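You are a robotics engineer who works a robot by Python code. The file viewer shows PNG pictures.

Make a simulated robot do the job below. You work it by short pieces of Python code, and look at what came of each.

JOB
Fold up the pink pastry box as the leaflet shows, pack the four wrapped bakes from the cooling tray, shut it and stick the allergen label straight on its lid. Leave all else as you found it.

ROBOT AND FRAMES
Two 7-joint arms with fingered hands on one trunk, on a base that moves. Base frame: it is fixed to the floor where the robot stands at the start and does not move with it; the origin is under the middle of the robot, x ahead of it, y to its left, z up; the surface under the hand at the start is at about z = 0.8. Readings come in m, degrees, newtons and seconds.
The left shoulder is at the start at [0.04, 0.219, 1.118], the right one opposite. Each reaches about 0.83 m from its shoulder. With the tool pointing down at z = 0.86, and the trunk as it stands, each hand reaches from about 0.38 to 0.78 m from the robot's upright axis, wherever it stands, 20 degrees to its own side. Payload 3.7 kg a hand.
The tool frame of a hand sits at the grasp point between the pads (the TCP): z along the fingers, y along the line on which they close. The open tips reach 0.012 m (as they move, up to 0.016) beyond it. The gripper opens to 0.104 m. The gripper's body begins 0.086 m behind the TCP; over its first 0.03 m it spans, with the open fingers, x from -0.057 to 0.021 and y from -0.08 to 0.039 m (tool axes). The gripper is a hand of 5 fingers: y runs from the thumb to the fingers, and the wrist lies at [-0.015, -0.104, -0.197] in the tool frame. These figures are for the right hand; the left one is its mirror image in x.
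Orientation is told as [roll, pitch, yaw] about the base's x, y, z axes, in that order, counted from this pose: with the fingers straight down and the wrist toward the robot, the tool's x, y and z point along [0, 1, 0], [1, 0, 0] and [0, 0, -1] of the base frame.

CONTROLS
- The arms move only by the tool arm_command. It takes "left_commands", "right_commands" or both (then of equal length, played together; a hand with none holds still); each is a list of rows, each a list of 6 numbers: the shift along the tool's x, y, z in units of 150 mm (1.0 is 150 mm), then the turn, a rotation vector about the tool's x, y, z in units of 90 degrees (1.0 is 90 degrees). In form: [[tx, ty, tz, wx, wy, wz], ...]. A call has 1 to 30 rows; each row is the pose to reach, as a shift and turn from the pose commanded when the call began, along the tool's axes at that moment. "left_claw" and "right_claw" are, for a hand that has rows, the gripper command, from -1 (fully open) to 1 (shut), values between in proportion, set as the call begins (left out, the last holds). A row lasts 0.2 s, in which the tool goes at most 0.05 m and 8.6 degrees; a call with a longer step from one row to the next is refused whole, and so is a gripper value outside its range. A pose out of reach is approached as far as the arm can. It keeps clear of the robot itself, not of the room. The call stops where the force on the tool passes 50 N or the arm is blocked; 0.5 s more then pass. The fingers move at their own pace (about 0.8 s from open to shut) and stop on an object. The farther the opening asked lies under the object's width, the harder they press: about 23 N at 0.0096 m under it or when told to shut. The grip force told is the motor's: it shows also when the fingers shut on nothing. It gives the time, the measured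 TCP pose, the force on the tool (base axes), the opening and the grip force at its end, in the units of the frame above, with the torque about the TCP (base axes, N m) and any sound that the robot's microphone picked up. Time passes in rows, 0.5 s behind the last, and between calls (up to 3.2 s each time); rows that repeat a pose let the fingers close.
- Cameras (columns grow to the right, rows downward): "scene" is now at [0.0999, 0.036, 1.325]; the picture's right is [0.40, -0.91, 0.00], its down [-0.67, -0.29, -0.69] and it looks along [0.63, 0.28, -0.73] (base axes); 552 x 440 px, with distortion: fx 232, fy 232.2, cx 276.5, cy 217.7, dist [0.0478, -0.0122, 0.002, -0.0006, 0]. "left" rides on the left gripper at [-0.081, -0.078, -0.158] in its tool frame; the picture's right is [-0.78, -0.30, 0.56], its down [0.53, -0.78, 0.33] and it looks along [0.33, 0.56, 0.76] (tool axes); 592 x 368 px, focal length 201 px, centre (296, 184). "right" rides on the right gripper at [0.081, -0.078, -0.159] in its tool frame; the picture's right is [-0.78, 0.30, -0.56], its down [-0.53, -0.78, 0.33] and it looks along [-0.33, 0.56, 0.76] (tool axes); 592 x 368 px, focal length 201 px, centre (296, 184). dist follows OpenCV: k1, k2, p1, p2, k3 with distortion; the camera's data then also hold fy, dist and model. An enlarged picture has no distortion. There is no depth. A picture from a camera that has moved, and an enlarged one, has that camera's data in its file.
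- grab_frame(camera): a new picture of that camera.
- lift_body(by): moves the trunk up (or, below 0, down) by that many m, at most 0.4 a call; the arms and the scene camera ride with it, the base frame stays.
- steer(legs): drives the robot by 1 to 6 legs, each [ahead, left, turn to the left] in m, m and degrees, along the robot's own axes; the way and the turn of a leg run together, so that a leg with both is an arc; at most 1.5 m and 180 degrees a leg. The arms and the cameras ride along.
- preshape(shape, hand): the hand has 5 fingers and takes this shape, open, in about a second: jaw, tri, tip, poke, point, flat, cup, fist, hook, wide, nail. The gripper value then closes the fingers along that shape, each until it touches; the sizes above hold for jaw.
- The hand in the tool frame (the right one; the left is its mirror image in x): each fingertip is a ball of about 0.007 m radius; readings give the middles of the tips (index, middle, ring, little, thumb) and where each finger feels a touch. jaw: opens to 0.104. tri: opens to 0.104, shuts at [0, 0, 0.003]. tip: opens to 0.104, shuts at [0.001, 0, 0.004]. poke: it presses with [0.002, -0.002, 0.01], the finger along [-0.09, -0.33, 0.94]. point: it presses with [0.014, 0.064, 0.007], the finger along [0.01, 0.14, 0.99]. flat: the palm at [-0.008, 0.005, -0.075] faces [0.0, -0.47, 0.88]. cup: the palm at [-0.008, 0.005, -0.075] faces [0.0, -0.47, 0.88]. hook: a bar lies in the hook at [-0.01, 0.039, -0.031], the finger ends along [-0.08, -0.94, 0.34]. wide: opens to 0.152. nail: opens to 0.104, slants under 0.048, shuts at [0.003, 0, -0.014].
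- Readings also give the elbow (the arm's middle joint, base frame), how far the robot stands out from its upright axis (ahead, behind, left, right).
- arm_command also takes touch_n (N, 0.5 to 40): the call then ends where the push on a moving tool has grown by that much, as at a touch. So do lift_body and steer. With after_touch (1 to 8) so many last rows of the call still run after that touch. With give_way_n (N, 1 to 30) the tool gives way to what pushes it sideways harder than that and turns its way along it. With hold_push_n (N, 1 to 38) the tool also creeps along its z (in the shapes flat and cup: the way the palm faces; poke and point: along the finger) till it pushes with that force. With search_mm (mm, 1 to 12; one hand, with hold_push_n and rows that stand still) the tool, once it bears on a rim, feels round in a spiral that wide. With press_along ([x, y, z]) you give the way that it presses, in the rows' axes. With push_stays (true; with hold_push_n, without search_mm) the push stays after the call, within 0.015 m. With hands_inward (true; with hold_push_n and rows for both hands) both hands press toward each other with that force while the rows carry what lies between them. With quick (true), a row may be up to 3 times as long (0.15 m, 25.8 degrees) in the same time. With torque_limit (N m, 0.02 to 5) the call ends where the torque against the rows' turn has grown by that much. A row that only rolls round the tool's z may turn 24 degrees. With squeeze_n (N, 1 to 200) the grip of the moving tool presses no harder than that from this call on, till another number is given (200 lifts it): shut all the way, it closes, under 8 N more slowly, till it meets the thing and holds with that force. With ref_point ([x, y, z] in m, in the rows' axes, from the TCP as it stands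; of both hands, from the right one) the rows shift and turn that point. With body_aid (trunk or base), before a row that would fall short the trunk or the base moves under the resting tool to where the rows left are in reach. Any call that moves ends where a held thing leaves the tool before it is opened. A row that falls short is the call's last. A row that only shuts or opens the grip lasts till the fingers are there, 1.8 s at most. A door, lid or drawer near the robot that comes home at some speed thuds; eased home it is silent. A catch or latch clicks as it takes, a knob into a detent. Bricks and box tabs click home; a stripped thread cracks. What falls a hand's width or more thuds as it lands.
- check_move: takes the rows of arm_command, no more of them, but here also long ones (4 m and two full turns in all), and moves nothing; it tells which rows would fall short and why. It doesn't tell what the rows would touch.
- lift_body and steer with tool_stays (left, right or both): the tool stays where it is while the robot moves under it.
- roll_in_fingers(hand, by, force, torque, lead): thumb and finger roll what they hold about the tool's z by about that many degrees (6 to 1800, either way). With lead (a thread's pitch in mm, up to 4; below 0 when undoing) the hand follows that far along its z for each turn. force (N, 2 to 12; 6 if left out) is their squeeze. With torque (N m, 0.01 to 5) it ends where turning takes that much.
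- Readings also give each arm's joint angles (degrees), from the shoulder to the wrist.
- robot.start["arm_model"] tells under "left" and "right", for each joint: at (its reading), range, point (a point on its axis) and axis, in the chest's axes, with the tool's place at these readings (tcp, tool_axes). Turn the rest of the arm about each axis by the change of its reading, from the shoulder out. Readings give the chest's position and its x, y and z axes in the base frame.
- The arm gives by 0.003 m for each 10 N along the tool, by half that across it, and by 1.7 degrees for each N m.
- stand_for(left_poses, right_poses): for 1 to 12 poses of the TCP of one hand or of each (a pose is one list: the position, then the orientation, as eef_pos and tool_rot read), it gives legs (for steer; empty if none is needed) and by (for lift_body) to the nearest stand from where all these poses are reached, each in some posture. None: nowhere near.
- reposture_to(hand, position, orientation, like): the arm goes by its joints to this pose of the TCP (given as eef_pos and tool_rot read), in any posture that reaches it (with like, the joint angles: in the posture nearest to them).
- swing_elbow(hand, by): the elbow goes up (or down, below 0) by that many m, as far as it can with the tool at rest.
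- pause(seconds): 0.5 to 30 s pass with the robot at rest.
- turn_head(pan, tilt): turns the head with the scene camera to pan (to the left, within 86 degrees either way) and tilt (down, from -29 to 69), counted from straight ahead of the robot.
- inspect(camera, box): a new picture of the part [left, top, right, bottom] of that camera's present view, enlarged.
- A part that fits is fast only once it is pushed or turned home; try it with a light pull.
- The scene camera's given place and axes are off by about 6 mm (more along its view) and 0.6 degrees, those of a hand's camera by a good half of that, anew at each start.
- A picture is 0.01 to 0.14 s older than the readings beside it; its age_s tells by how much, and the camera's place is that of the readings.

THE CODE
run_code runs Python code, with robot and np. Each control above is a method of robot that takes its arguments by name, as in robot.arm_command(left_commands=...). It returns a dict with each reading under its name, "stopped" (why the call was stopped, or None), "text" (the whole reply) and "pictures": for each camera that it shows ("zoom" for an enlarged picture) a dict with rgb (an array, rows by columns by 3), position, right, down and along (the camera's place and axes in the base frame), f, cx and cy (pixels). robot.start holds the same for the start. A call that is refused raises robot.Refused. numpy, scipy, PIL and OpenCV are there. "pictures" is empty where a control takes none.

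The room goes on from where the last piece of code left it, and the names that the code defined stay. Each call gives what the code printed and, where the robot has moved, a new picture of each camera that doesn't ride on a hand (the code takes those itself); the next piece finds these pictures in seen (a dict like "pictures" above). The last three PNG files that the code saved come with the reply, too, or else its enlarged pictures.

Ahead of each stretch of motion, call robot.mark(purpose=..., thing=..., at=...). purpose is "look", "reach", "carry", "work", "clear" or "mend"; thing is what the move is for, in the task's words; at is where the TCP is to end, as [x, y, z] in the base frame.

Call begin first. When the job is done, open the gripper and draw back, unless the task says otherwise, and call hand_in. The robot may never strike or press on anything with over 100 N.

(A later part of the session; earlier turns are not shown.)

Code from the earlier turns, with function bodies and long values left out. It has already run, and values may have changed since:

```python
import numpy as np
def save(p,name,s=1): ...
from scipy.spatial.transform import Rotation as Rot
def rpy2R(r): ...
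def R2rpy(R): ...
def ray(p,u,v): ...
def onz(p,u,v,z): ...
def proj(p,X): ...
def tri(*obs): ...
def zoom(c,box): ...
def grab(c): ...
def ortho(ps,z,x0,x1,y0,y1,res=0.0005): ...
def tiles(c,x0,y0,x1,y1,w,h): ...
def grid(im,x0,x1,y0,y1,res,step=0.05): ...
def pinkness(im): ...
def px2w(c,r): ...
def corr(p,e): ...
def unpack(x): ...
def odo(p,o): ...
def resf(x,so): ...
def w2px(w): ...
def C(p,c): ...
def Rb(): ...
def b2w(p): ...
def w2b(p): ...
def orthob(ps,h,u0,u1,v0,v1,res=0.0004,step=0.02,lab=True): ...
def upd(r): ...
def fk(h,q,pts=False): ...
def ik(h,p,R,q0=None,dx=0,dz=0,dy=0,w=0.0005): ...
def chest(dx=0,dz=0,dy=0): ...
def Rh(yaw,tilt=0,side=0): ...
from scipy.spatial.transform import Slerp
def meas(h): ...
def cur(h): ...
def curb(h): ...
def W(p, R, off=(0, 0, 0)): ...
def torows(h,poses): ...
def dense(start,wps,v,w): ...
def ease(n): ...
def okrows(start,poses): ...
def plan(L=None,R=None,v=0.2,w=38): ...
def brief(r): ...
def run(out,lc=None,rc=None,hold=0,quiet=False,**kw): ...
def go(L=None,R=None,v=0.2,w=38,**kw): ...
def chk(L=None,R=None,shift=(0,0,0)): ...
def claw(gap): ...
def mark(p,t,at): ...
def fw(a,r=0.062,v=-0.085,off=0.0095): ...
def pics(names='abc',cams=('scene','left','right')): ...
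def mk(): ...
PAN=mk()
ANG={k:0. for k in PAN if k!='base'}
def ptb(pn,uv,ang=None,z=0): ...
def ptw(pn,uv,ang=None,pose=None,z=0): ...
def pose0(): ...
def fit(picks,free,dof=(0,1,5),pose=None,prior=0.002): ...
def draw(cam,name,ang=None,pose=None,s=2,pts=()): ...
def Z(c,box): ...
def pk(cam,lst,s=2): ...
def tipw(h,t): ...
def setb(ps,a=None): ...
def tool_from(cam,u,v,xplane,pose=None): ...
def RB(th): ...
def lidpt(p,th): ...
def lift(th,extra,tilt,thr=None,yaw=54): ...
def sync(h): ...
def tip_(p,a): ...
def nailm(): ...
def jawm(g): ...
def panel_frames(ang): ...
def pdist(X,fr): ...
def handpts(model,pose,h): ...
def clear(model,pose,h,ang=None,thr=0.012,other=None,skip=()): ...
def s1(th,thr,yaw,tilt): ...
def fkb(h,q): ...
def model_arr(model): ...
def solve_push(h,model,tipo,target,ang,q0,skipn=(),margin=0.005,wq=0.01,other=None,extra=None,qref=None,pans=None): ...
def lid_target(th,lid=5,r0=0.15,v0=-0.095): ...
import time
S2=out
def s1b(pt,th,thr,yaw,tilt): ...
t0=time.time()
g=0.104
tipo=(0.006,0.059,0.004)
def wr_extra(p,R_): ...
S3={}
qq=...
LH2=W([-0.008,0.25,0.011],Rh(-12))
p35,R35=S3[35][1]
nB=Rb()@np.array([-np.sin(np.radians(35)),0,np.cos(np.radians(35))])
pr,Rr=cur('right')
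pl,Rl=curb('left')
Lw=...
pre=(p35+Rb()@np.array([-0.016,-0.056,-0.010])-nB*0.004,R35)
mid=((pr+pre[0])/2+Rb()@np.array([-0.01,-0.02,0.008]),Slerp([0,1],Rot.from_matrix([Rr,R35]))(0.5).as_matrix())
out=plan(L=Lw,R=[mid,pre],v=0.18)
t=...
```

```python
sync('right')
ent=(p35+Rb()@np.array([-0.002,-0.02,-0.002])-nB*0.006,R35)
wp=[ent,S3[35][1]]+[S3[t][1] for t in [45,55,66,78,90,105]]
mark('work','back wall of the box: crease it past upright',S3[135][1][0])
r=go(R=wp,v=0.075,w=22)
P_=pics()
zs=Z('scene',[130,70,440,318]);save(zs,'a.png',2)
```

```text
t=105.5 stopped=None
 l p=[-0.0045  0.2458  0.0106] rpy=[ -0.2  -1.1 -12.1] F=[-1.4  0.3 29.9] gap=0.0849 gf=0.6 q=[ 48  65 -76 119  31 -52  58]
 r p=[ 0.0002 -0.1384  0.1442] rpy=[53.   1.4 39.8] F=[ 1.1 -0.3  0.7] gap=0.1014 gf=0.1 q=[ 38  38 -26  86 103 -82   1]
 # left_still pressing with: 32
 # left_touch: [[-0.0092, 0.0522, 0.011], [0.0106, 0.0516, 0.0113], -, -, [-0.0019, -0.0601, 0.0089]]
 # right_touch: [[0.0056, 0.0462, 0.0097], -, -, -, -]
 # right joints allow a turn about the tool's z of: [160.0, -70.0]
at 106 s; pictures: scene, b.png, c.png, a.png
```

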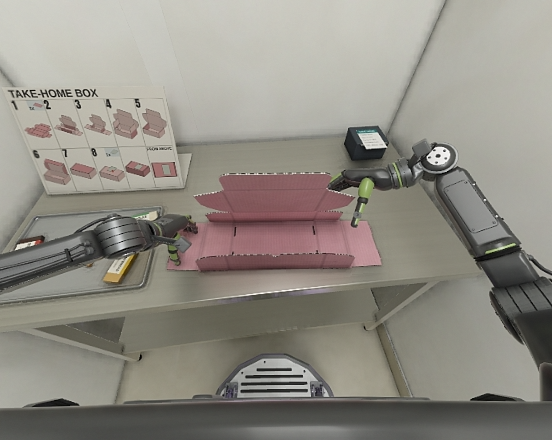

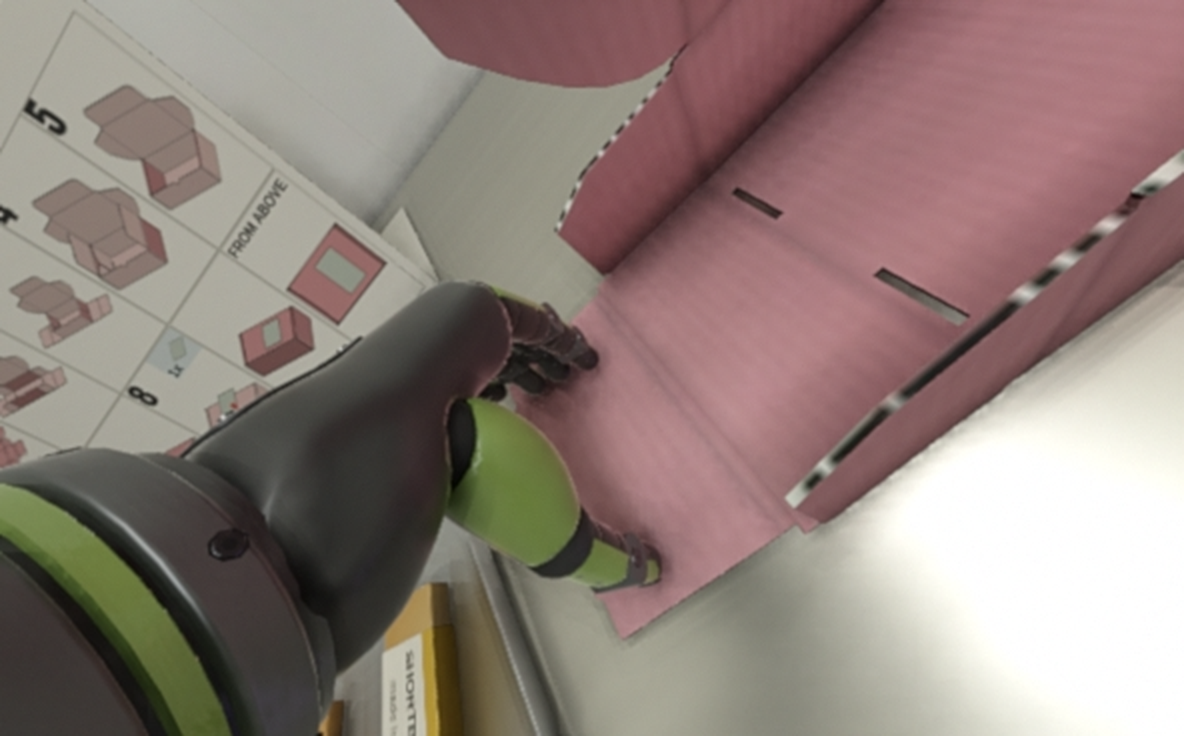

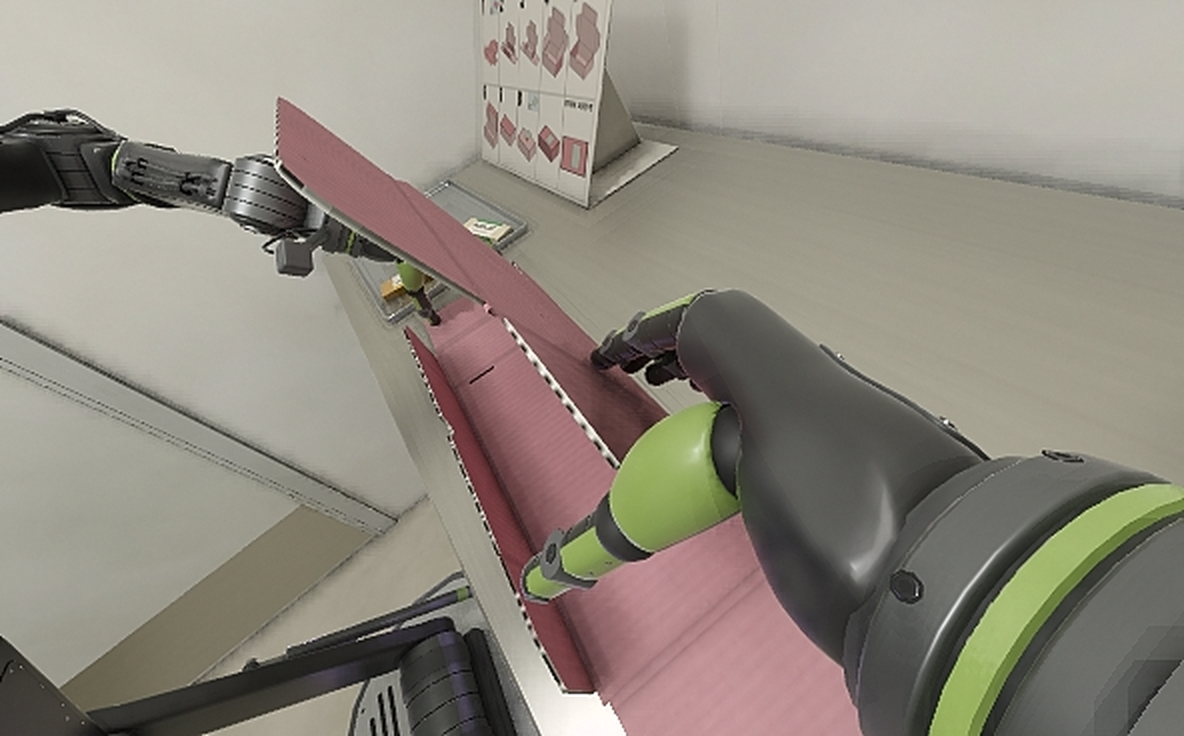

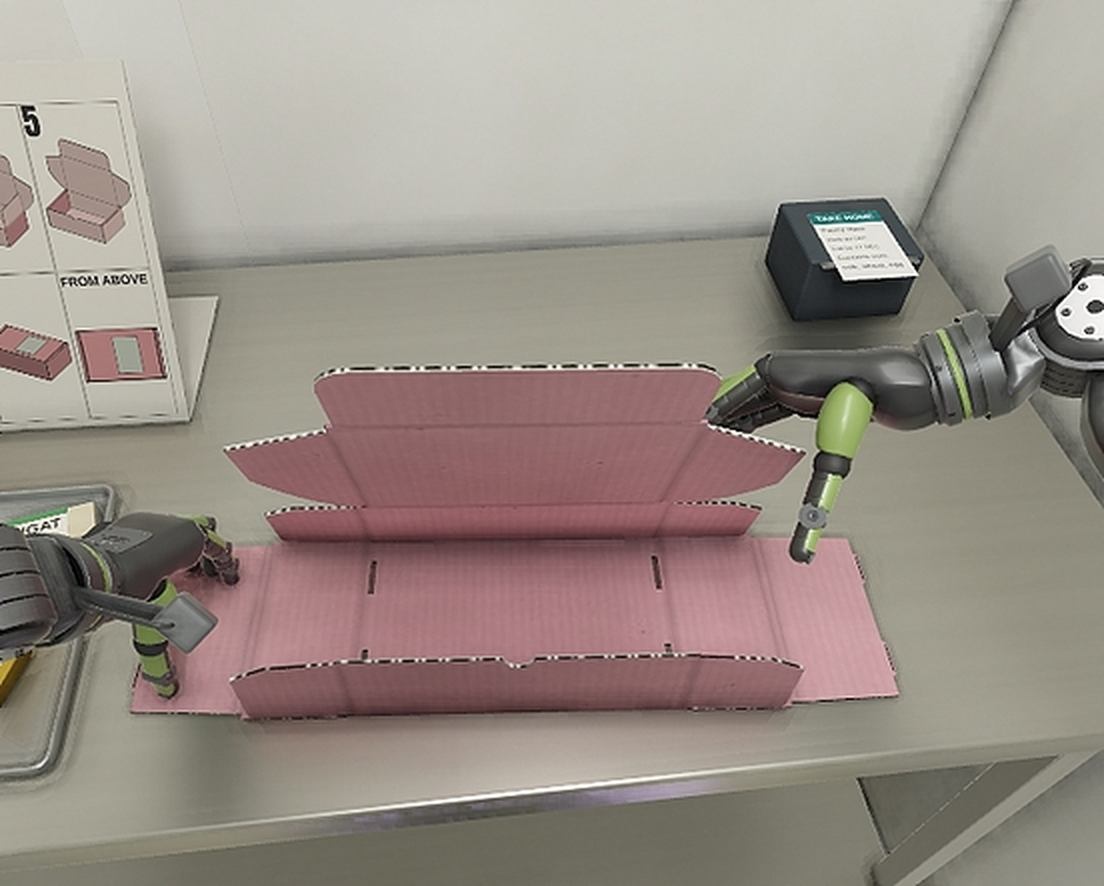

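```python
picks=pk(zs,[(705,424,'lid',(.31,-.1125)),(328,429,'lid',(.31,.1125)),(224,449,'wL',(.28,.181)),(805,453,'wR',(.28,-.181)),(898,696,'iR',(-.073,-.285)),(132,712,'iL',(-.073,.285)),(760,509,'eBR',(.139,-.195)),(265,513,'eBL',(.139,.195)),(655,556,'base',(.058,-.1166)),(373,561,'base',(.058,.1166))])
picks+=pk(P_['l'],[(735,190,'base',(.058,.1166)),(967,320,'base',(-.058,.1166)),(558,231,'eBL',(.139,.195)),(445,57,'wL',(.224,.181))])
ANG['B']=103
ps,a=fit(picks,['B','lid','wR'],prior=0.02);setb(ps,a)
sync('right')
p135,R135=S3[135][1]
last=W(lidpt(w2b(p135),3),RB(2)@Rb().T@R135)
print(clear(jawm(0.104),last,'right',{'B':135,'lid':8,'wR':6},thr=0.012))
r=go(R=[S3[120][1],S3[135][1],last],v=0.06,w=22)
P_=pics()
zs=Z('scene',[130,120,440,368]);save(zs,'a.png',2)
```

```text
pose [0.4536 0.321  0.8035 0.     0.     8.1065] {'B': 103.0, 'lid': 9.9, 'wR': 7.0} res mm [0.8 1.4 0.8 0.5 1.8 1.7 1.9 1.4 0.8 1.9 0.2 0.8 1.4 0.6]
{'ixD/lid': -5, 'miD/lid': -5, 'riD/lid': 0, 'thD/wR': 12, 'thP/wR': 11, 'ixD/wR': 9, 'miD/wR': 2, 'riD/wR': 0}
t=107.5 stopped=None
 l p=[-0.0051  0.2459  0.0106] rpy=[ -0.2  -1.1 -11.8] F=[-1.4  0.9 30.3] gap=0.0847 gf=0.6 q=[ 48  65 -76 119  31 -52  58]
 r p=[-0.0538 -0.1488  0.1033] rpy=[29.8  2.4 58.2] F=[0.7 1.  1.6] gap=0.1010 gf=0.0 q=[ 36  43 -32 100  93 -85 -12]
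 # left_still pressing with: 32
 # left_touch: [[-0.0087, 0.052, 0.0111], [0.0103, 0.0525, 0.0111], -, -, [-0.0026, -0.0597, 0.0094]]
 # right_touch: [[0.0061, 0.0479, 0.0099], -, -, -, -]
 # right joints allow a turn about the tool's z of: [210.0, -140.0]
at 108 s; pictures: scene, b.png, c.png, a.png
```

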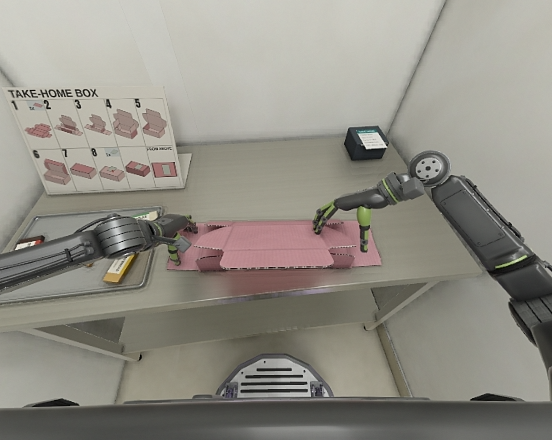

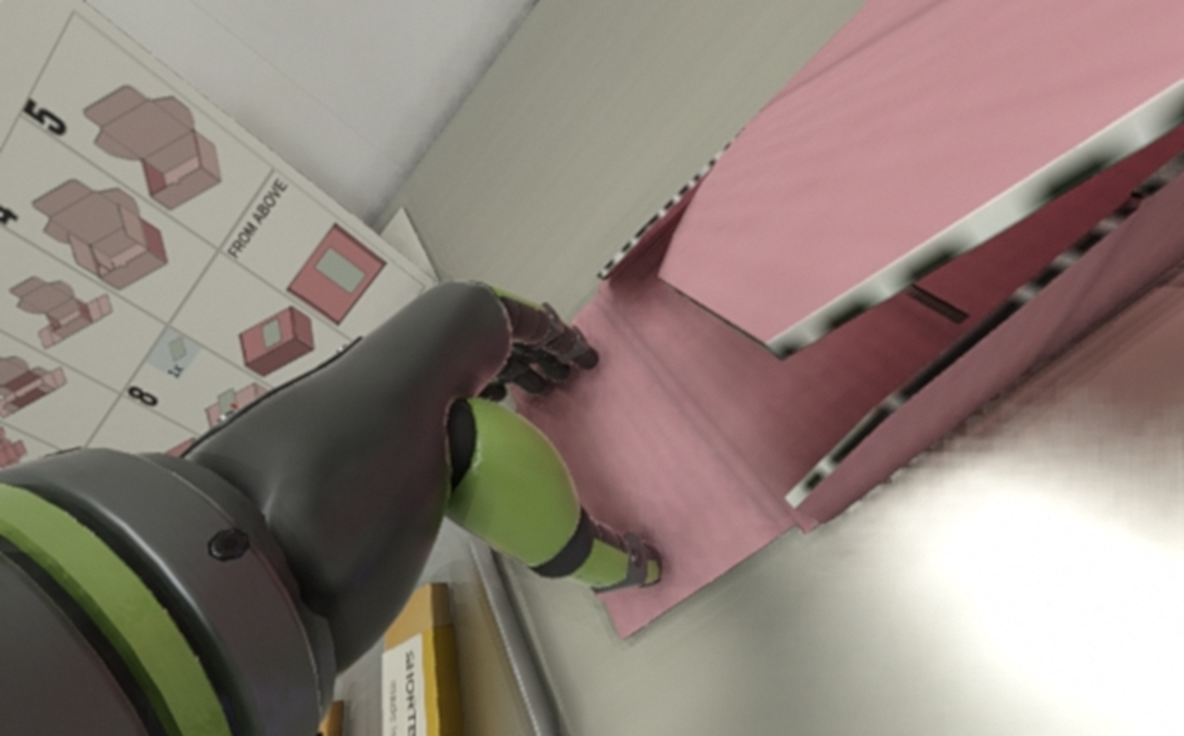

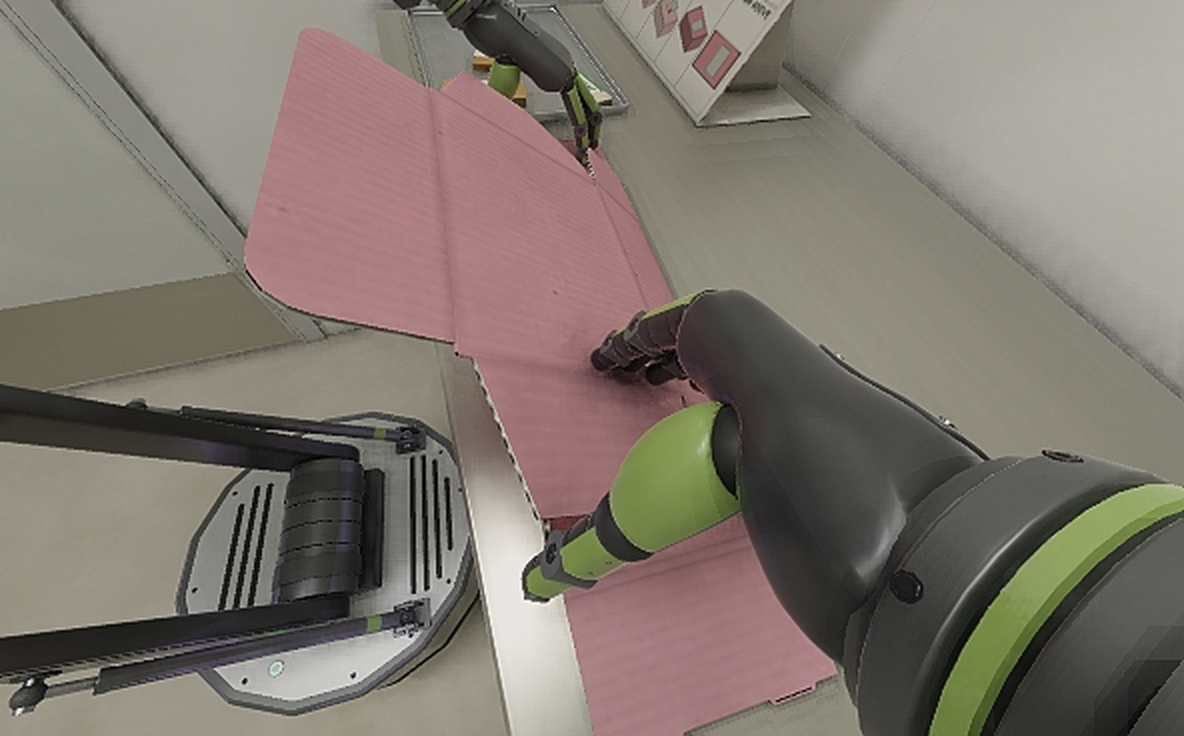

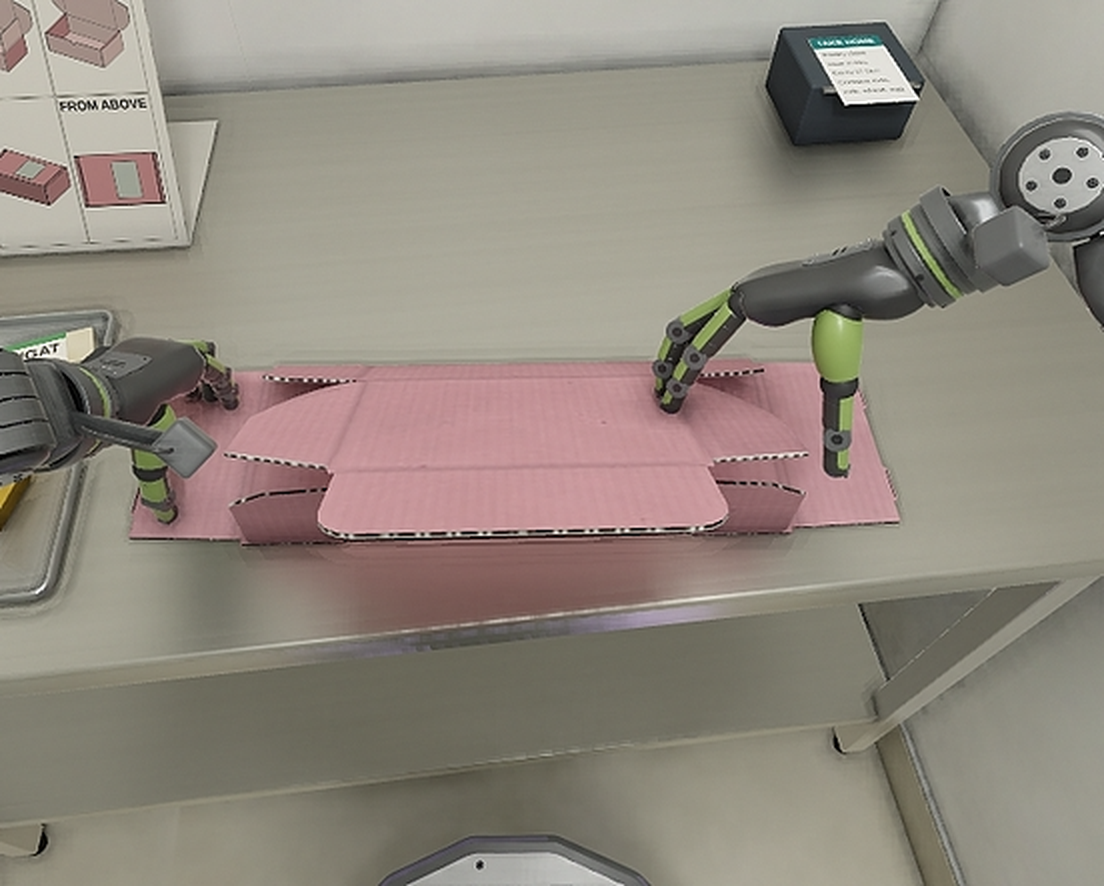

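```python
picks=pk(zs,[(709,465,'lid',(.31,-.1125)),(331,472,'lid',(.31,.1125)),(225,456,'wL',(.28,.181)),(807,455,'wR',(.28,-.181)),(899,522,'iR',(-.073,-.285)),(130,537,'iL',(-.073,.285)),(764,372,'eBR',(.139,-.195)),(263,379,'eBL',(.139,.195))])
picks+=pk(P_['l'],[(965,321,'base',(-.058,.1166)),(603,277,'eBL',(.139,.195)),(659,275,'wL',(.224,.181)),(777,352,'wL',(.28,.181))])
picks+=pk(P_['r'],[(456,351,'lid',(.31,-.1125)),(540,517,'wR',(.28,-.181)),(466,73,'wL',(.28,.181)),(835,678,'iR',(.073,-.285))])
ANG['B']=133
ps,a=fit(picks,['B','lid','wR'],prior=0.02);setb(ps,a)
```

```text
pose [0.4523 0.3213 0.8035 0.     0.     8.0335] {'B': 132.7, 'lid': 13.7, 'wR': 6.4} res mm [1.3 2.9 2.  0.6 1.6 1.7 0.2 0.7 1.1 2.6 1.6 2.2 4.2 2.8 0.7 2.9]
at 108 s; pictures: none, as the robot has not moved
```

```python
A0={'B':85,'lid':4,'wR':5,'F':89}
def ear_target(pn,phi,s0=0.056,h0=0.05,base=None):
    a={**ANG,**(base or A0),pn:phi};su=1 if pn[1]=='B' else -1;sv=1 if pn[2]=='L' else -1
    T=ptb(pn,(su*(0.079+h0),sv*(0.1205+s0)),a,z=-0.003-0.0075);o,A,_=panel_frames(a)[pn];n=np.cross(A[:,0],A[:,1])
    return lambda X:np.array([(X-T)@n,0.5*(X-T)@A[:,0],0.7*(X-T)@A[:,1]])
def ear_pt(pn,phi,s0=0.056,h0=0.05,base=None,off=0.0075):
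    a={**ANG,**(base or A0),pn:phi};su=1 if pn[1]=='B' else -1;sv=1 if pn[2]=='L' else -1
    return ptb(pn,(su*(0.079+h0),sv*(0.1205+s0)),a,z=-0.003-off)
IX0=np.array([0.006,0.007,0.004])
for name,seq in [('shut',[(0,92,35,12),(30,88,33,8),(60,82,28,4),(90,72,22,0),(115,58,18,-4),(137,48,15,-8)])]:
    q=None
    for phi,yaw,tilt,side in seq:
        ps_=W(ear_pt('eBR',phi,0.06,0.05),Rh(yaw,tilt,side),IX0);q,e,ae,Pj=ik('right',*ps_,q0=q)
        print(name,phi,ear_pt('eBR',phi,0.06,0.05).round(3),clear(jawm(0),ps_,'right',{**A0,'eBR':phi},thr=0.01),q.round(),round(e,3))
print(Rh(90,0,20))
THO=np.array([0,-0.059,0.002])
q=None
for phi in [0,30,60,90,115,137]:
    ps_=W(ear_pt('eFR',phi,0.058,0.048),Rh(62,30),THO);q,e,ae,Pj=ik('right',*ps_,q0=q)
    print('F',phi,ear_pt('eFR',phi,0.058,0.048).round(3),clear(jawm(0.104),ps_,'right',{**A0,'eBR':86,'eFR':phi},thr=0.012),q.round(),round(e,3))
```

```text
shut 0 [ 0.092 -0.18   0.048] {'thD/eBR': 7, 'ixD/eBR': -1} [  65.   17.  -36.    8.  105. -101. -107.] 0.006
shut 30 [ 0.061 -0.177  0.05 ] {'ixD/eBR': 0, 'hand/wR': 9} [ 50.  27. -32.  40. 110. -95. -92.] 0.0
shut 60 [ 0.036 -0.158  0.052] {'ixD/eBR': -1, 'miD/eBR': 9, 'hand/wR': -6, 'handL/wR': 2, 'riD/wR': 7, 'riP/wR': -1, 'liD/wR': 4, 'liP/wR': -1} [ 36.  35. -28.  71. 107. -79. -76.] 0.0
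shut 90 [ 0.024 -0.129  0.054] {'ixD/eBR': -2, 'miD/eBR': 2, 'riD/eBR': 9, 'handL/wR': 2, 'liD/wR': 4, 'liP/wR': 4} [ 27.  39. -28.  93.  92. -63. -57.] 0.0
shut 115 [ 0.025 -0.103  0.053] {'ixD/eBR': -3, 'miD/eBR': -1, 'riD/eBR': 3, 'liD/wR': 10, 'liP/wR': 10} [ 21.  35. -26. 107.  64. -57. -30.] 0.0
shut 137 [ 0.036 -0.083  0.052] {'liD/lid': 6, 'liP/lid': 6, 'ixD/eBR': -3, 'miD/eBR': -4, 'riD/eBR': -3, 'liD/eBR': 4, 'liD/wR': 7, 'liP/wR': 7} [ 19.  27. -27. 113.  39. -63. -14.] 0.0
[[-0.9397  0.     -0.342 ]
 [ 0.      1.      0.    ]
 [ 0.342   0.     -0.9397]]
F 0 [-0.089 -0.178  0.046] {'thD/eFR': -1, 'thP/eFR': 3} [ -0.  47. -14. 120.  89. -46. -46.] 0.0
F 30 [-0.059 -0.175  0.047] {'thD/eFR': -1, 'thP/eFR': 7} [  6.  44. -17. 115.  88. -49. -46.] 0.0
F 60 [-0.034 -0.157  0.047] {'thD/eFR': -1, 'thP/eFR': 9} [ 12.  40. -20. 111.  85. -50. -44.] 0.0
F 90 [-0.022 -0.13   0.048] {'thD/eFR': -1, 'thP/eFR': 8} [ 16.  36. -24. 109.  80. -50. -41.] 0.0
F 115 [-0.023 -0.104  0.047] {'thD/eFR': -1, 'thP/eFR': 5} [ 17.  33. -26. 110.  74. -50. -37.] 0.0
F 137 [-0.034 -0.084  0.047] {'thD/eFR': -1, 'thP/eFR': 1} [ 16.  31. -28. 112.  69. -50. -33.] 0.0
at 108 s; pictures: none, as the robot has not moved
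```

```python
t0=time.time()
EB={}
q=ik('right',*W(ear_pt('eBR',60,0.06,0.05),Rh(72,42,10),IX0))[0]
for seq in [[60,80,100,120,137],[40,20,0]]:
    qq=q if not EB else EB[60][0]
    for phi in seq:
        qq,ps_,e,pen=solve_push('right',jawm(0),IX0,ear_target('eBR',phi,0.06,0.046),{**A0,'eBR':phi},qq,skipn=('ixD','miD','riD'),pans=['lid','wR','eBR','B','eFR','F','base','oR'],wq=0.03,extra=wr_extra,margin=0.009)
        EB[phi]=(qq,ps_);Rr_=Rb().T@ps_[1]
        print(phi,qq.round(),round(e,1),round(pen,1),w2b(ps_[0]).round(3),Rr_[:,1].round(2),Rr_[:,2].round(2),clear(jawm(0),ps_,'right',{**A0,'eBR':phi},thr=0.011))
print(time.time()-t0)
```

```text
60 [ 27.  28. -12.  67. 109. -83. -79.] 0.0 0.0 [ 0.04  -0.167  0.046] [0.23 0.71 0.67] [ 0.03  0.68 -0.73] {'ixD/eBR': 0, 'miD/eBR': 11}
80 [ 26.  26. -12.  67. 110. -83. -79.] 0.0 0.0 [ 0.03  -0.148  0.046] [0.22 0.69 0.69] [-0.    0.71 -0.7 ] {'ixD/eBR': 0, 'miD/eBR': 5, 'liP/wR': 9}
100 [ 23.  23. -10.  66. 114. -81. -75.] 0.1 0.1 [ 0.026 -0.127  0.045] [0.34 0.57 0.75] [-0.04  0.8  -0.59] {'thD/eBR': 9, 'ixD/eBR': 0, 'miD/eBR': 0, 'riD/eBR': 3, 'hand/wR': 9, 'liD/wR': 10, 'liP/wR': 9}
120 [ 12.  20.  -6.  81. 110. -64. -68.] 0.6 1.2 [ 0.028 -0.107  0.044] [0.49 0.44 0.75] [ 0.14  0.81 -0.57] {'thD/eBR': 9, 'ixD/eBR': 0, 'miD/eBR': -2, 'riD/eBR': 0, 'liD/eBR': 9, 'liP/wR': 10}
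137 [  1.  14.  -4.  94. 101. -45. -63.] 0.7 1.2 [ 0.034 -0.092  0.043] [0.61 0.25 0.75] [ 0.37  0.75 -0.55] {'thD/eBR': 8, 'ixD/eBR': 0, 'miD/eBR': -2, 'riD/eBR': 0, 'liD/eBR': 10}
40 [ 28.  28. -11.  65. 108. -81. -80.] 0.0 0.0 [ 0.055 -0.181  0.045] [0.27 0.71 0.65] [ 0.08  0.66 -0.75] {'thD/eBR': 9, 'ixD/eBR': -1}
20 [ 35.  29. -15.  60. 103. -84. -85.] 0.4 0.8 [ 0.076 -0.189  0.045] [0.16 0.81 0.57] [ 0.1   0.56 -0.82] {'thD/eBR': 8, 'ixD/eBR': -1}
0 [ 52.  24. -25.  41.  95. -94. -95.] 1.3 1.4 [ 0.1   -0.189  0.045] [-0.03  0.91  0.42] [-0.    0.42 -0.91] {'thD/eBR': 8, 'ixD/eBR': -1, 'ixP/eBR': 9, 'handI/wR': 9}
4.489699125289917
at 108 s; pictures: none, as the robot has not moved
```

```python
sync('right')
def sh(ps_,d): return (ps_[0]+Rb()@np.array(d,float),ps_[1])
w5=(b2w([0.085,-0.255,0.115]),Slerp([0,1],Rot.from_matrix([S3[78][1][1],EB[20][1][1]]))(0.4).as_matrix())
wp=[S3[120][1],S3[105][1],S3[90][1],sh(S3[78][1],[0.002,-0.03,-0.003]),w5]
out=plan(R=wp,v=0.14)
print([clear(jawm(0.104),ps_,'right',A0,thr=0.006) for ps_ in out['right'][-8:]])
chk(R=wp)
mark('clear','back wall of the box',w5[0])
r=run(out)
P_=pics()
zs=Z('scene',[130,70,440,318]);save(zs,'a.png',2)
```

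```text
[{}, {}, {}, {}, {}, {}, {}, {}]
every row is in reach
right fingertips at the last pose, as now bent (base frame): [[0.596, 0.124, 0.93], [0.612, 0.125, 0.92], [0.624, 0.119, 0.911], [0.643, 0.102, 0.912], [0.535, 0.036, 0.904]]
t=111.9 stopped=None
 l p=[-0.0041  0.2452  0.0105] rpy=[ -0.2  -1.1 -11.7] F=[-0.3  0.8 32.2] gap=0.0847 gf=0.5 q=[ 48  65 -76 119  31 -52  58]
 r p=[ 0.0839 -0.2574  0.1144] rpy=[ 47.7 -12.1  44. ] F=[ 0.9 -0.1  0.4] gap=0.1029 gf=0.1 q=[ 54  32 -24  37 104 -97 -42]
 # left_still pressing with: 32
 # left_touch: [[-0.0084, 0.0526, 0.0111], [0.0093, 0.0523, 0.0112], -, -, [-0.0023, -0.0596, 0.0093]]
 # right joints allow a turn about the tool's z of: [150.0, -10.0]
at 112 s; pictures: scene, b.png, c.png, a.png
```

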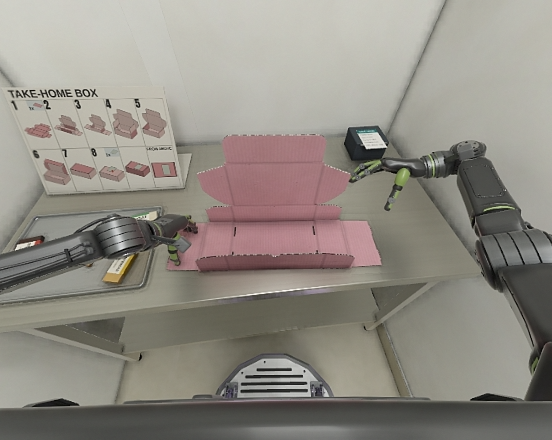

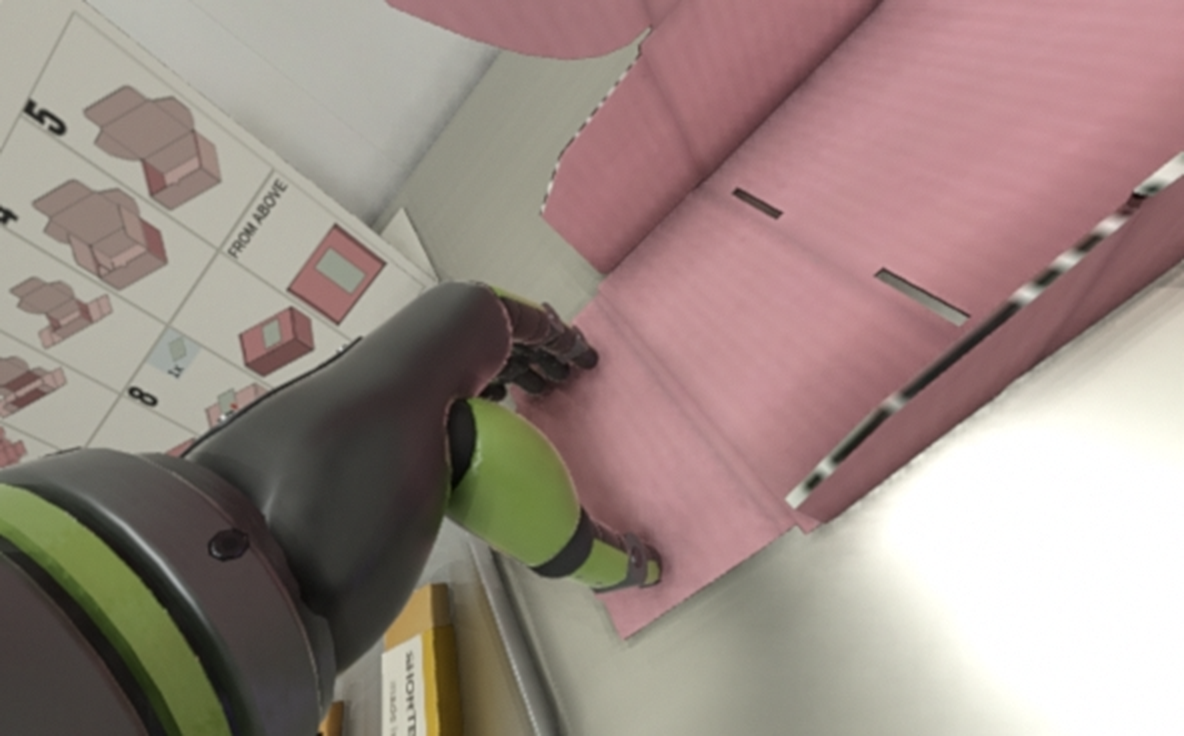

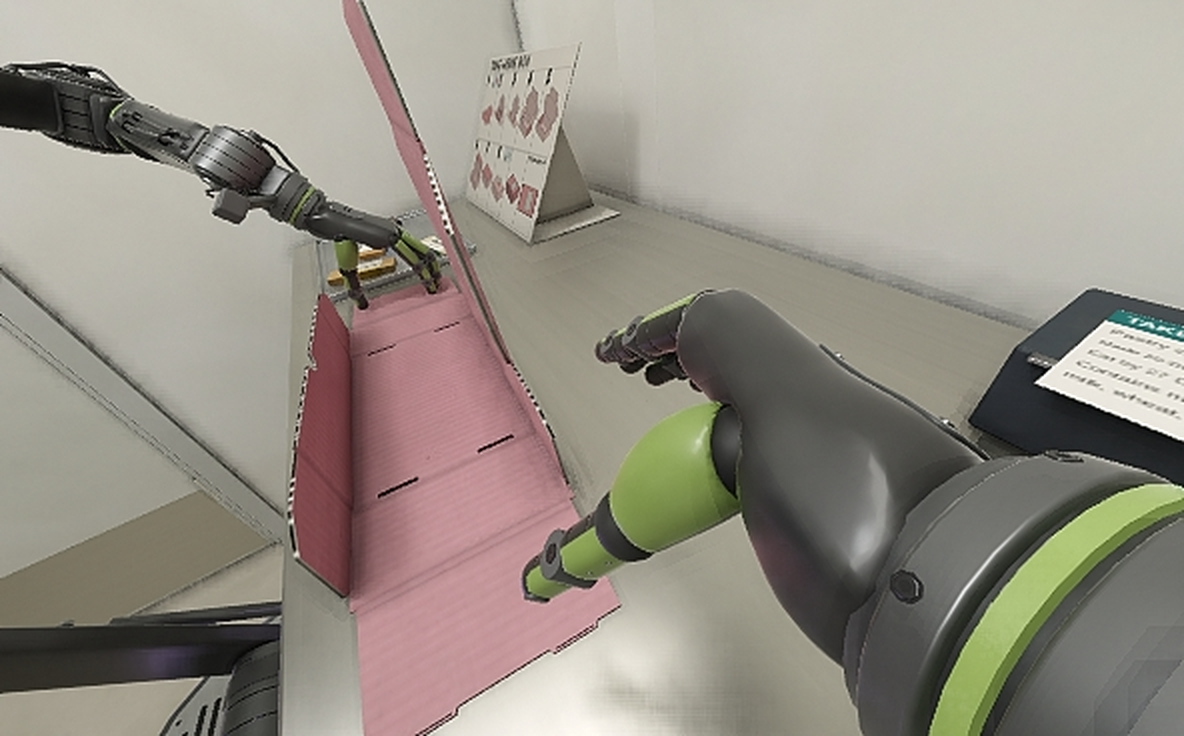

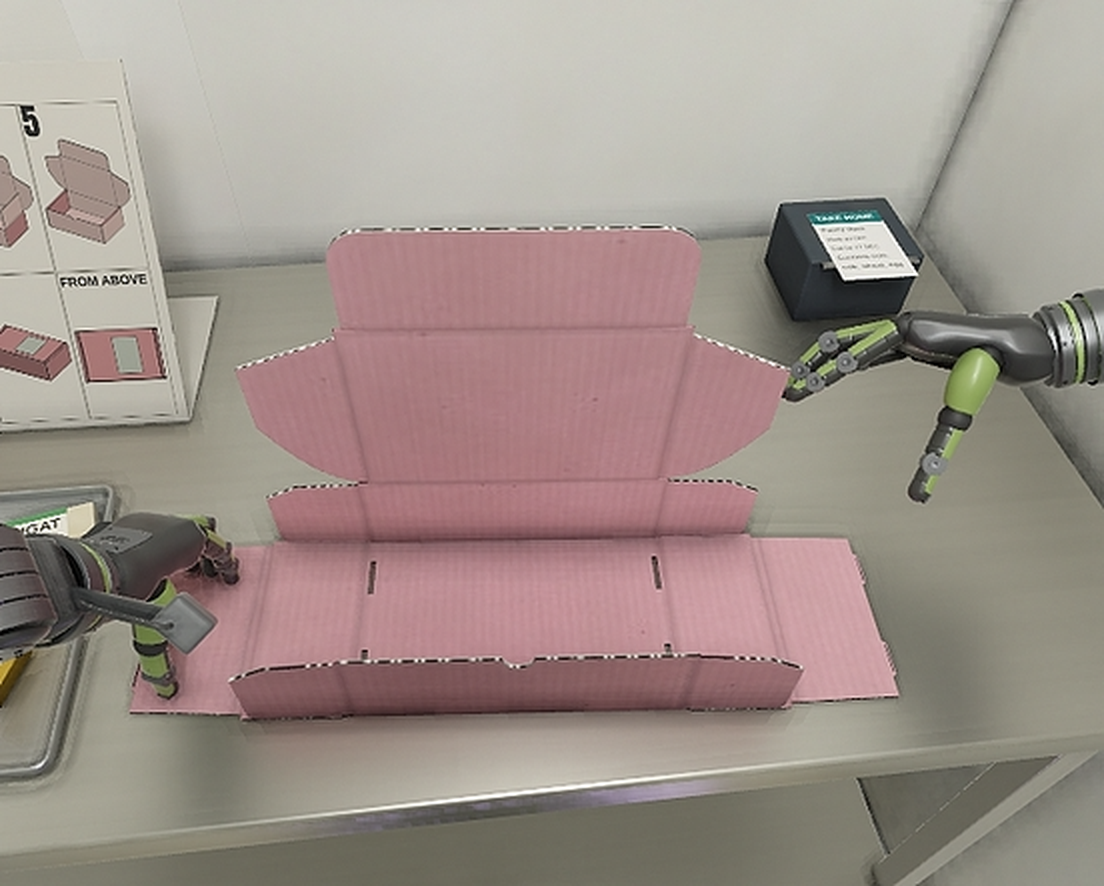

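```python
picks=pk(zs,[(694,325,'lid',(.31,-.1125)),(333,329,'lid',(.31,.1125)),(236,368,'wL',(.28,.181)),(787,369,'wR',(.28,-.181)),(898,696,'iR',(-.073,-.285)),(132,712,'iL',(-.073,.285)),(757,491,'eBR',(.139,-.195)),(268,496,'eBL',(.139,.195)),(655,556,'base',(.058,-.1166)),(373,561,'base',(.058,.1166)),(802,667,'eFR',(-.139,-.195)),(230,681,'eFL',(-.139,.195))])
picks+=pk(P_['l'],[(735,190,'base',(.058,.1166)),(967,320,'base',(-.058,.1166)),(542,213,'eBL',(.139,.195))])
picks+=pk(P_['r'],[(378,496,'base',(-.058,-.1166)),(513,436,'base',(.058,-.1166)),(620,605,'iR',(.073,-.285)),(297,558,'eFR',(-.139,-.195))])
ANG['B']=88
ps,a=fit(picks,['B','lid','wR','F'],prior=0.02);setb(ps,a)
A0={k:ANG[k] for k in ['B','lid','wR','F']}
def ebpose(phi,ref,s0=0.06,h0=0.046,off=0.008): return W(ear_pt('eBR',phi,s0,h0,off=off),Rb().T@EB[ref][1][1],IX0)
st=ebpose(-8,20,0.062)
seq=[(-8,st),(15,ebpose(15,20)),(40,ebpose(40,40)),(60,ebpose(60,60)),(80,ebpose(80,80)),(100,ebpose(100,100)),(120,ebpose(120,120,off=0.009)),(140,ebpose(140,137,off=0.009))]
for phi,p_ in seq: print(phi,w2b(p_[0]).round(3),clear(jawm(0),p_,'right',{'eBR':min(max(phi,0),137)},thr=0.008))
sync('right')
ap=sh(st,[0.002,-0.045,0.02])
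out=plan(R=[ap,st],v=0.1)
print([clear(jawm(g_),ps_,'right',thr=0.008) for g_,ps_ in zip([0.09,0.06,0.04,0.02]+[0]*30,out['right'])])
chk(R=[ap]+[p_ for _,p_ in seq])
```

```text
pose [0.4529 0.3212 0.8035 0.     0.     8.0294] {'B': 86.6, 'lid': 6.7, 'wR': 7.1, 'F': 87.9} res mm [1.9 1.  1.6 0.6 1.6 2.4 0.9 0.8 1.6 1.4 1.9 1.  0.6 1.1 1.9 1.8 1.1 2.2 1.5]
-8 [ 0.104 -0.19   0.043] {'ixD/eBR': 7}
15 [ 0.08  -0.19   0.044] {'thD/eBR': 7, 'ixD/eBR': -1}
40 [ 0.054 -0.182  0.044] {'ixD/eBR': 0}
60 [ 0.039 -0.168  0.045] {'ixD/eBR': 0}
80 [ 0.029 -0.149  0.045] {'ixD/eBR': 0, 'miD/eBR': 5, 'hand/wR': 7}
100 [ 0.025 -0.128  0.043] {'ixD/eBR': 0, 'miD/eBR': 0, 'riD/eBR': 3, 'hand/wR': 6}
120 [ 0.026 -0.108  0.043] {'ixD/eBR': 1, 'miD/eBR': -1, 'riD/eBR': 1}
140 [ 0.034 -0.09   0.042] {'thD/eBR': 6, 'ixD/eBR': -2, 'miD/eBR': -4, 'riD/eBR': -2, 'liD/eBR': 7}
[{}, {}, {}, {}, {}, {}, {}, {}, {}, {}, {}, {}, {}, {'ixD/eBR': 7}]
every row is in reach
right fingertips at the last pose, as now bent (base frame): [[0.526, 0.261, 0.887], [0.542, 0.253, 0.883], [0.553, 0.242, 0.88], [0.559, 0.218, 0.883], [0.465, 0.218, 0.799]]
at 112 s; pictures: scene
```

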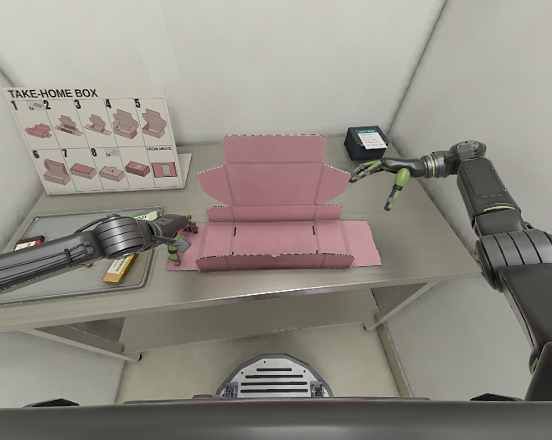

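```python
mark('work','right back ear of the box: fold in',seq[-1][1][0])
r=go(R=[ap]+[p_ for _,p_ in seq],v=0.085,w=30,rc=claw(0.003))
P_=pics()
zs=Z('scene',[200,140,420,316]);save(zs,'a.png',2)
```

```text
t=116.5 stopped=stopped in row 21 (right hand): the held thing left the tool; the commanded pose is now the measured one
 l p=[-0.0047  0.2472  0.0099] rpy=[  0.   -1.  -11.3] F=[ 1.7  2.3 29.7] gap=0.0848 gf=0.5 q=[ 48  65 -76 119  31 -53  59]
 r p=[ 0.0247 -0.1386  0.0448] rpy=[ 18.3 -46.4  67.5] F=[-0.1 -0.6  0.5] gap=0.0095 gf=23.1 q=[ 25  27 -15  67 115 -81 -79]
 # left_still pressing with: 32
 # left_touch: [[-0.0083, 0.0533, 0.0105], [0.0093, 0.0526, 0.0103], -, -, [-0.0027, -0.06, 0.0088]]
 # right_touch: [[0.0034, 0.028, -0.0043], -, -, -, -]
 # right joints allow a turn about the tool's z of: [230.0, -100.0]
 # stopped in row 21 (right hand): the held thing left the tool; the commanded pose is now the measured one
at 117 s; pictures: scene, b.png, c.png, a.png
```

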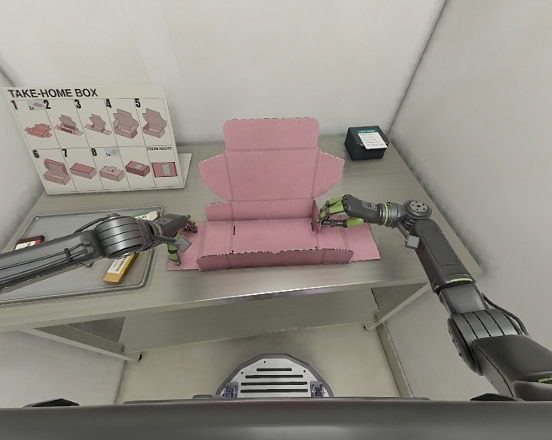

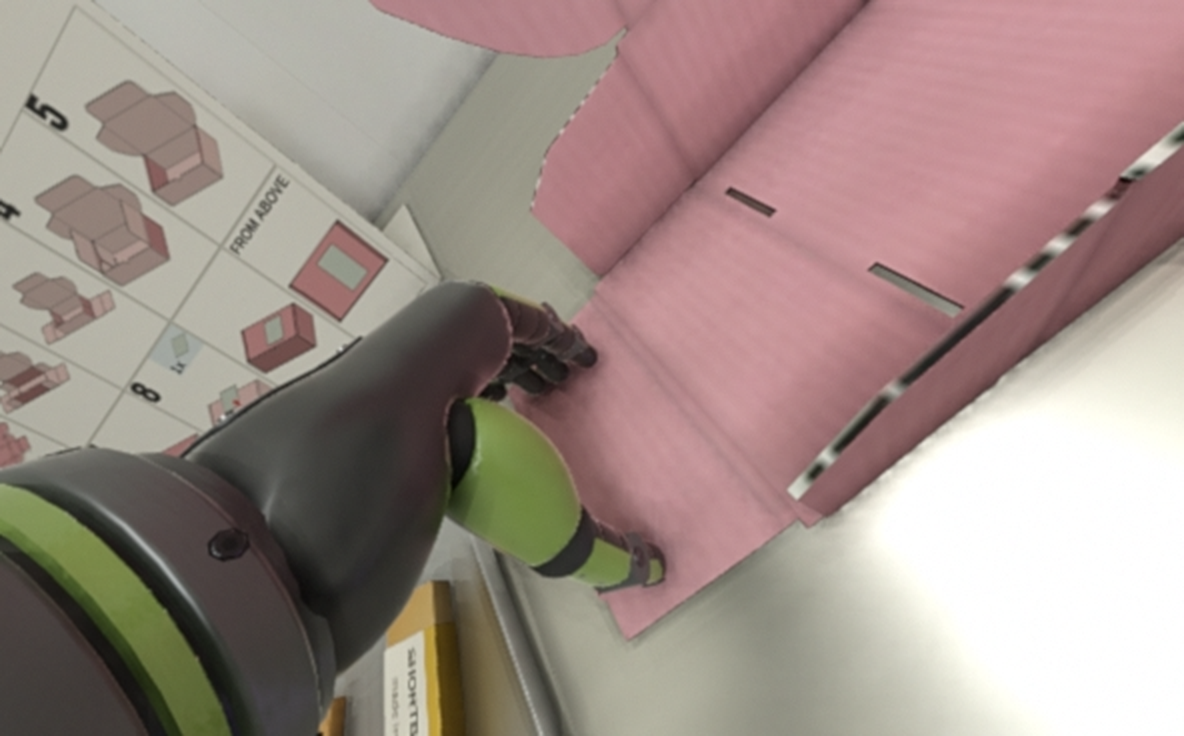

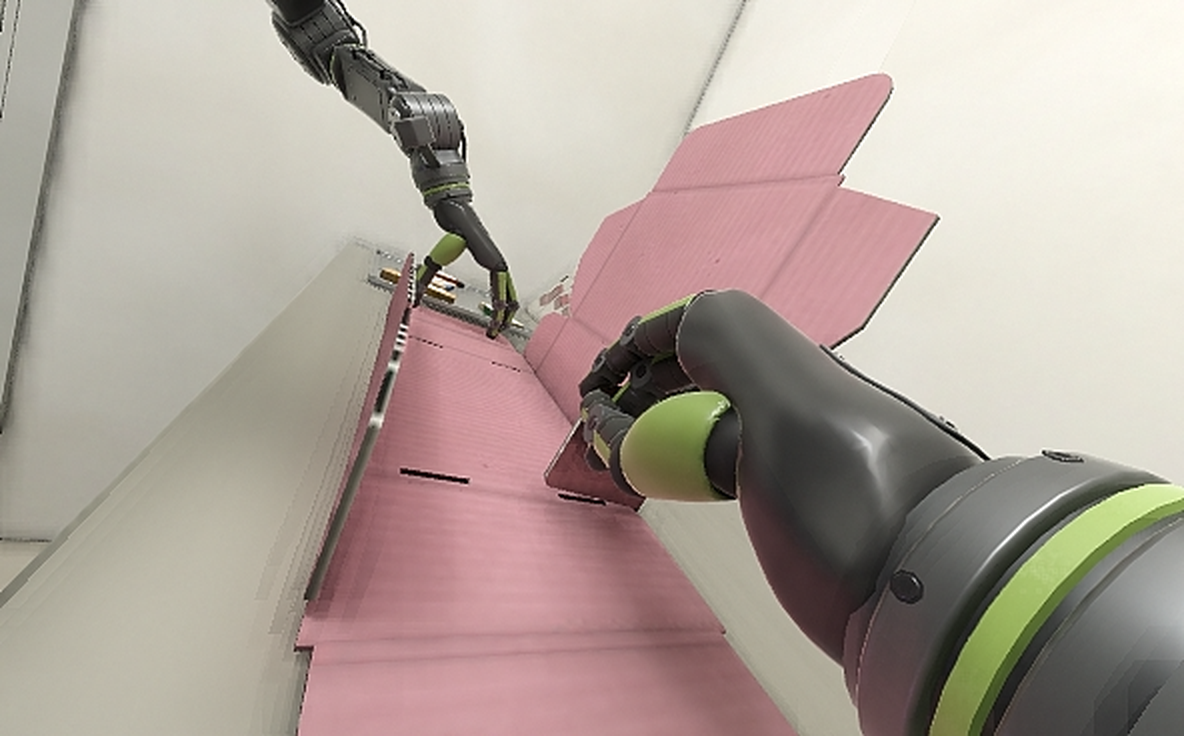

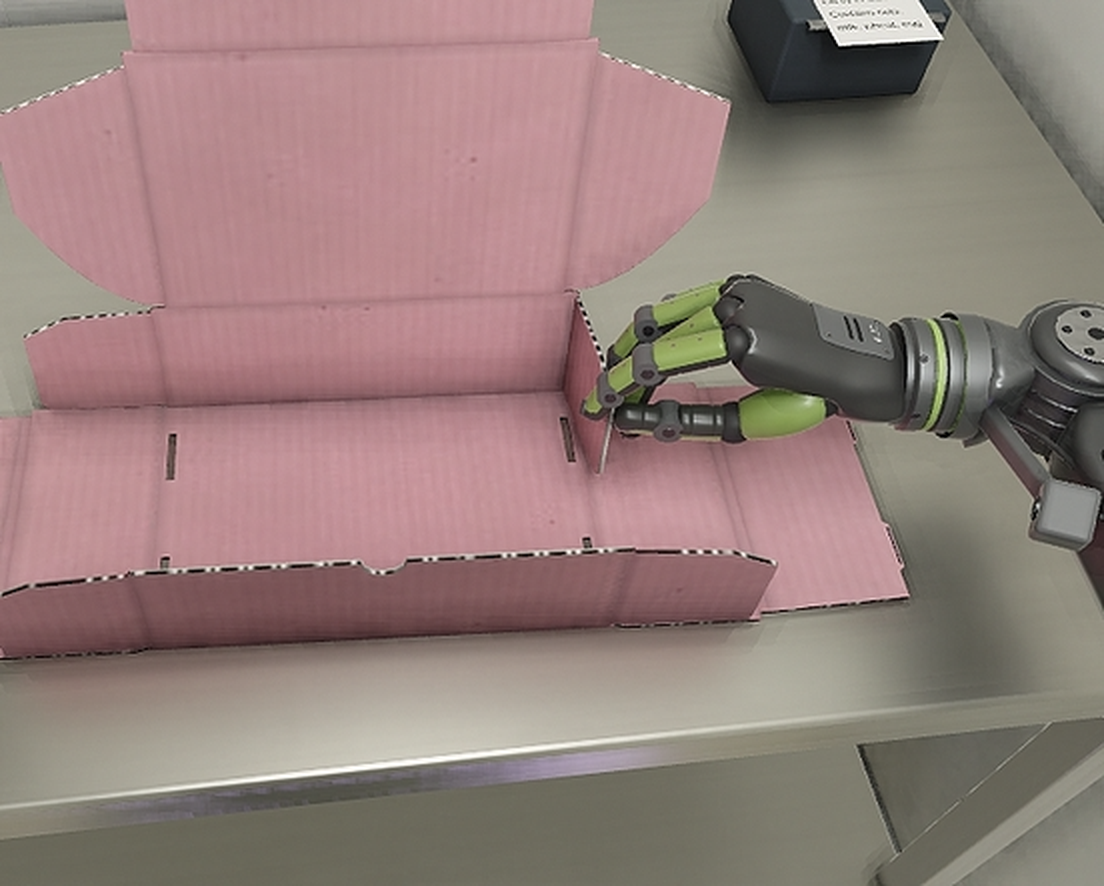

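```python
print(r['right_fingertips'],r['right_wrist_torque'])
z2=Z('scene',[295,185,365,241]);save(z2,'b.png',2)
z3=Z('right',[250,150,390,270]);save(z3,'c.png',2)
picks=pk(zs,[(597,39,'lid',(.31,-.1125)),(123,53,'lid',(.31,.1125)),(729,103,'wR',(.28,-.181)),(909,597,'iR',(-.073,-.285)),(25,338,'eBL',(.139,.195)),(564,417,'base',(.058,-.1166)),(173,434,'base',(.058,.1166)),(777,564,'eFR',(-.139,-.195)),(599,472,'eBR',(.086,-.195))])
picks+=pk(P_['l'],[(727,191,'base',(.058,.1166)),(962,311,'base',(-.058,.1166)),(532,210,'eBL',(.139,.195))])
picks+=pk(P_['r'],[(401,470,'base',(-.058,-.1166)),(468,481,'base',(-.0255,-.1166)),(545,481,'eBR',(.086,-.195)),(936,217,'wR',(.28,-.181))])
ANG['eBR']=90
ps,a=fit(picks,['B','lid','wR','F','eBR'],prior=0.02);setb(ps,a)
for t in r['right_fingertips']: print(w2b(tipw('right',t)))
print([ptb('eBR',uv) for uv in PAN['eBR'][3]])
```

```text
[[0.0061, 0.0278, 0.005], [-0.0094, -0.0034, 0.0009], [-0.0268, 0.0168, -0.0003], [-0.0425, 0.0185, -0.0116], [0.0044, 0.0138, -0.0068]] [-0.04, 0.01, 0.04]
pose [0.4608 0.3236 0.8035 0.     0.     9.9922] {'B': 80.8, 'lid': -1.5, 'wR': 13.3, 'F': 88.6, 'eBR': 84.2} res mm [0.6 1.2 1.9 1.7 1.1 1.  1.3 0.3 0.2 0.4 2.2 2.5 3.5 3.7 0.7 2.3]
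[ 0.0139 -0.118   0.063 ]
[ 0.0198 -0.1435  0.0397]
[ 0.0422 -0.135   0.0514]
[ 0.0578 -0.1454  0.0566]
[ 0.0115 -0.136   0.0602]
[array([ 0.0793, -0.119 ,  0.0015]), array([ 0.0111, -0.1261,  0.0126]), array([ 0.0068, -0.1266,  0.0173]), array([ 0.0153, -0.1266,  0.0696]), array([ 0.0419, -0.124 ,  0.0785]), array([ 0.091 , -0.119 ,  0.0735])]
at 117 s; pictures: b.png, c.png
```

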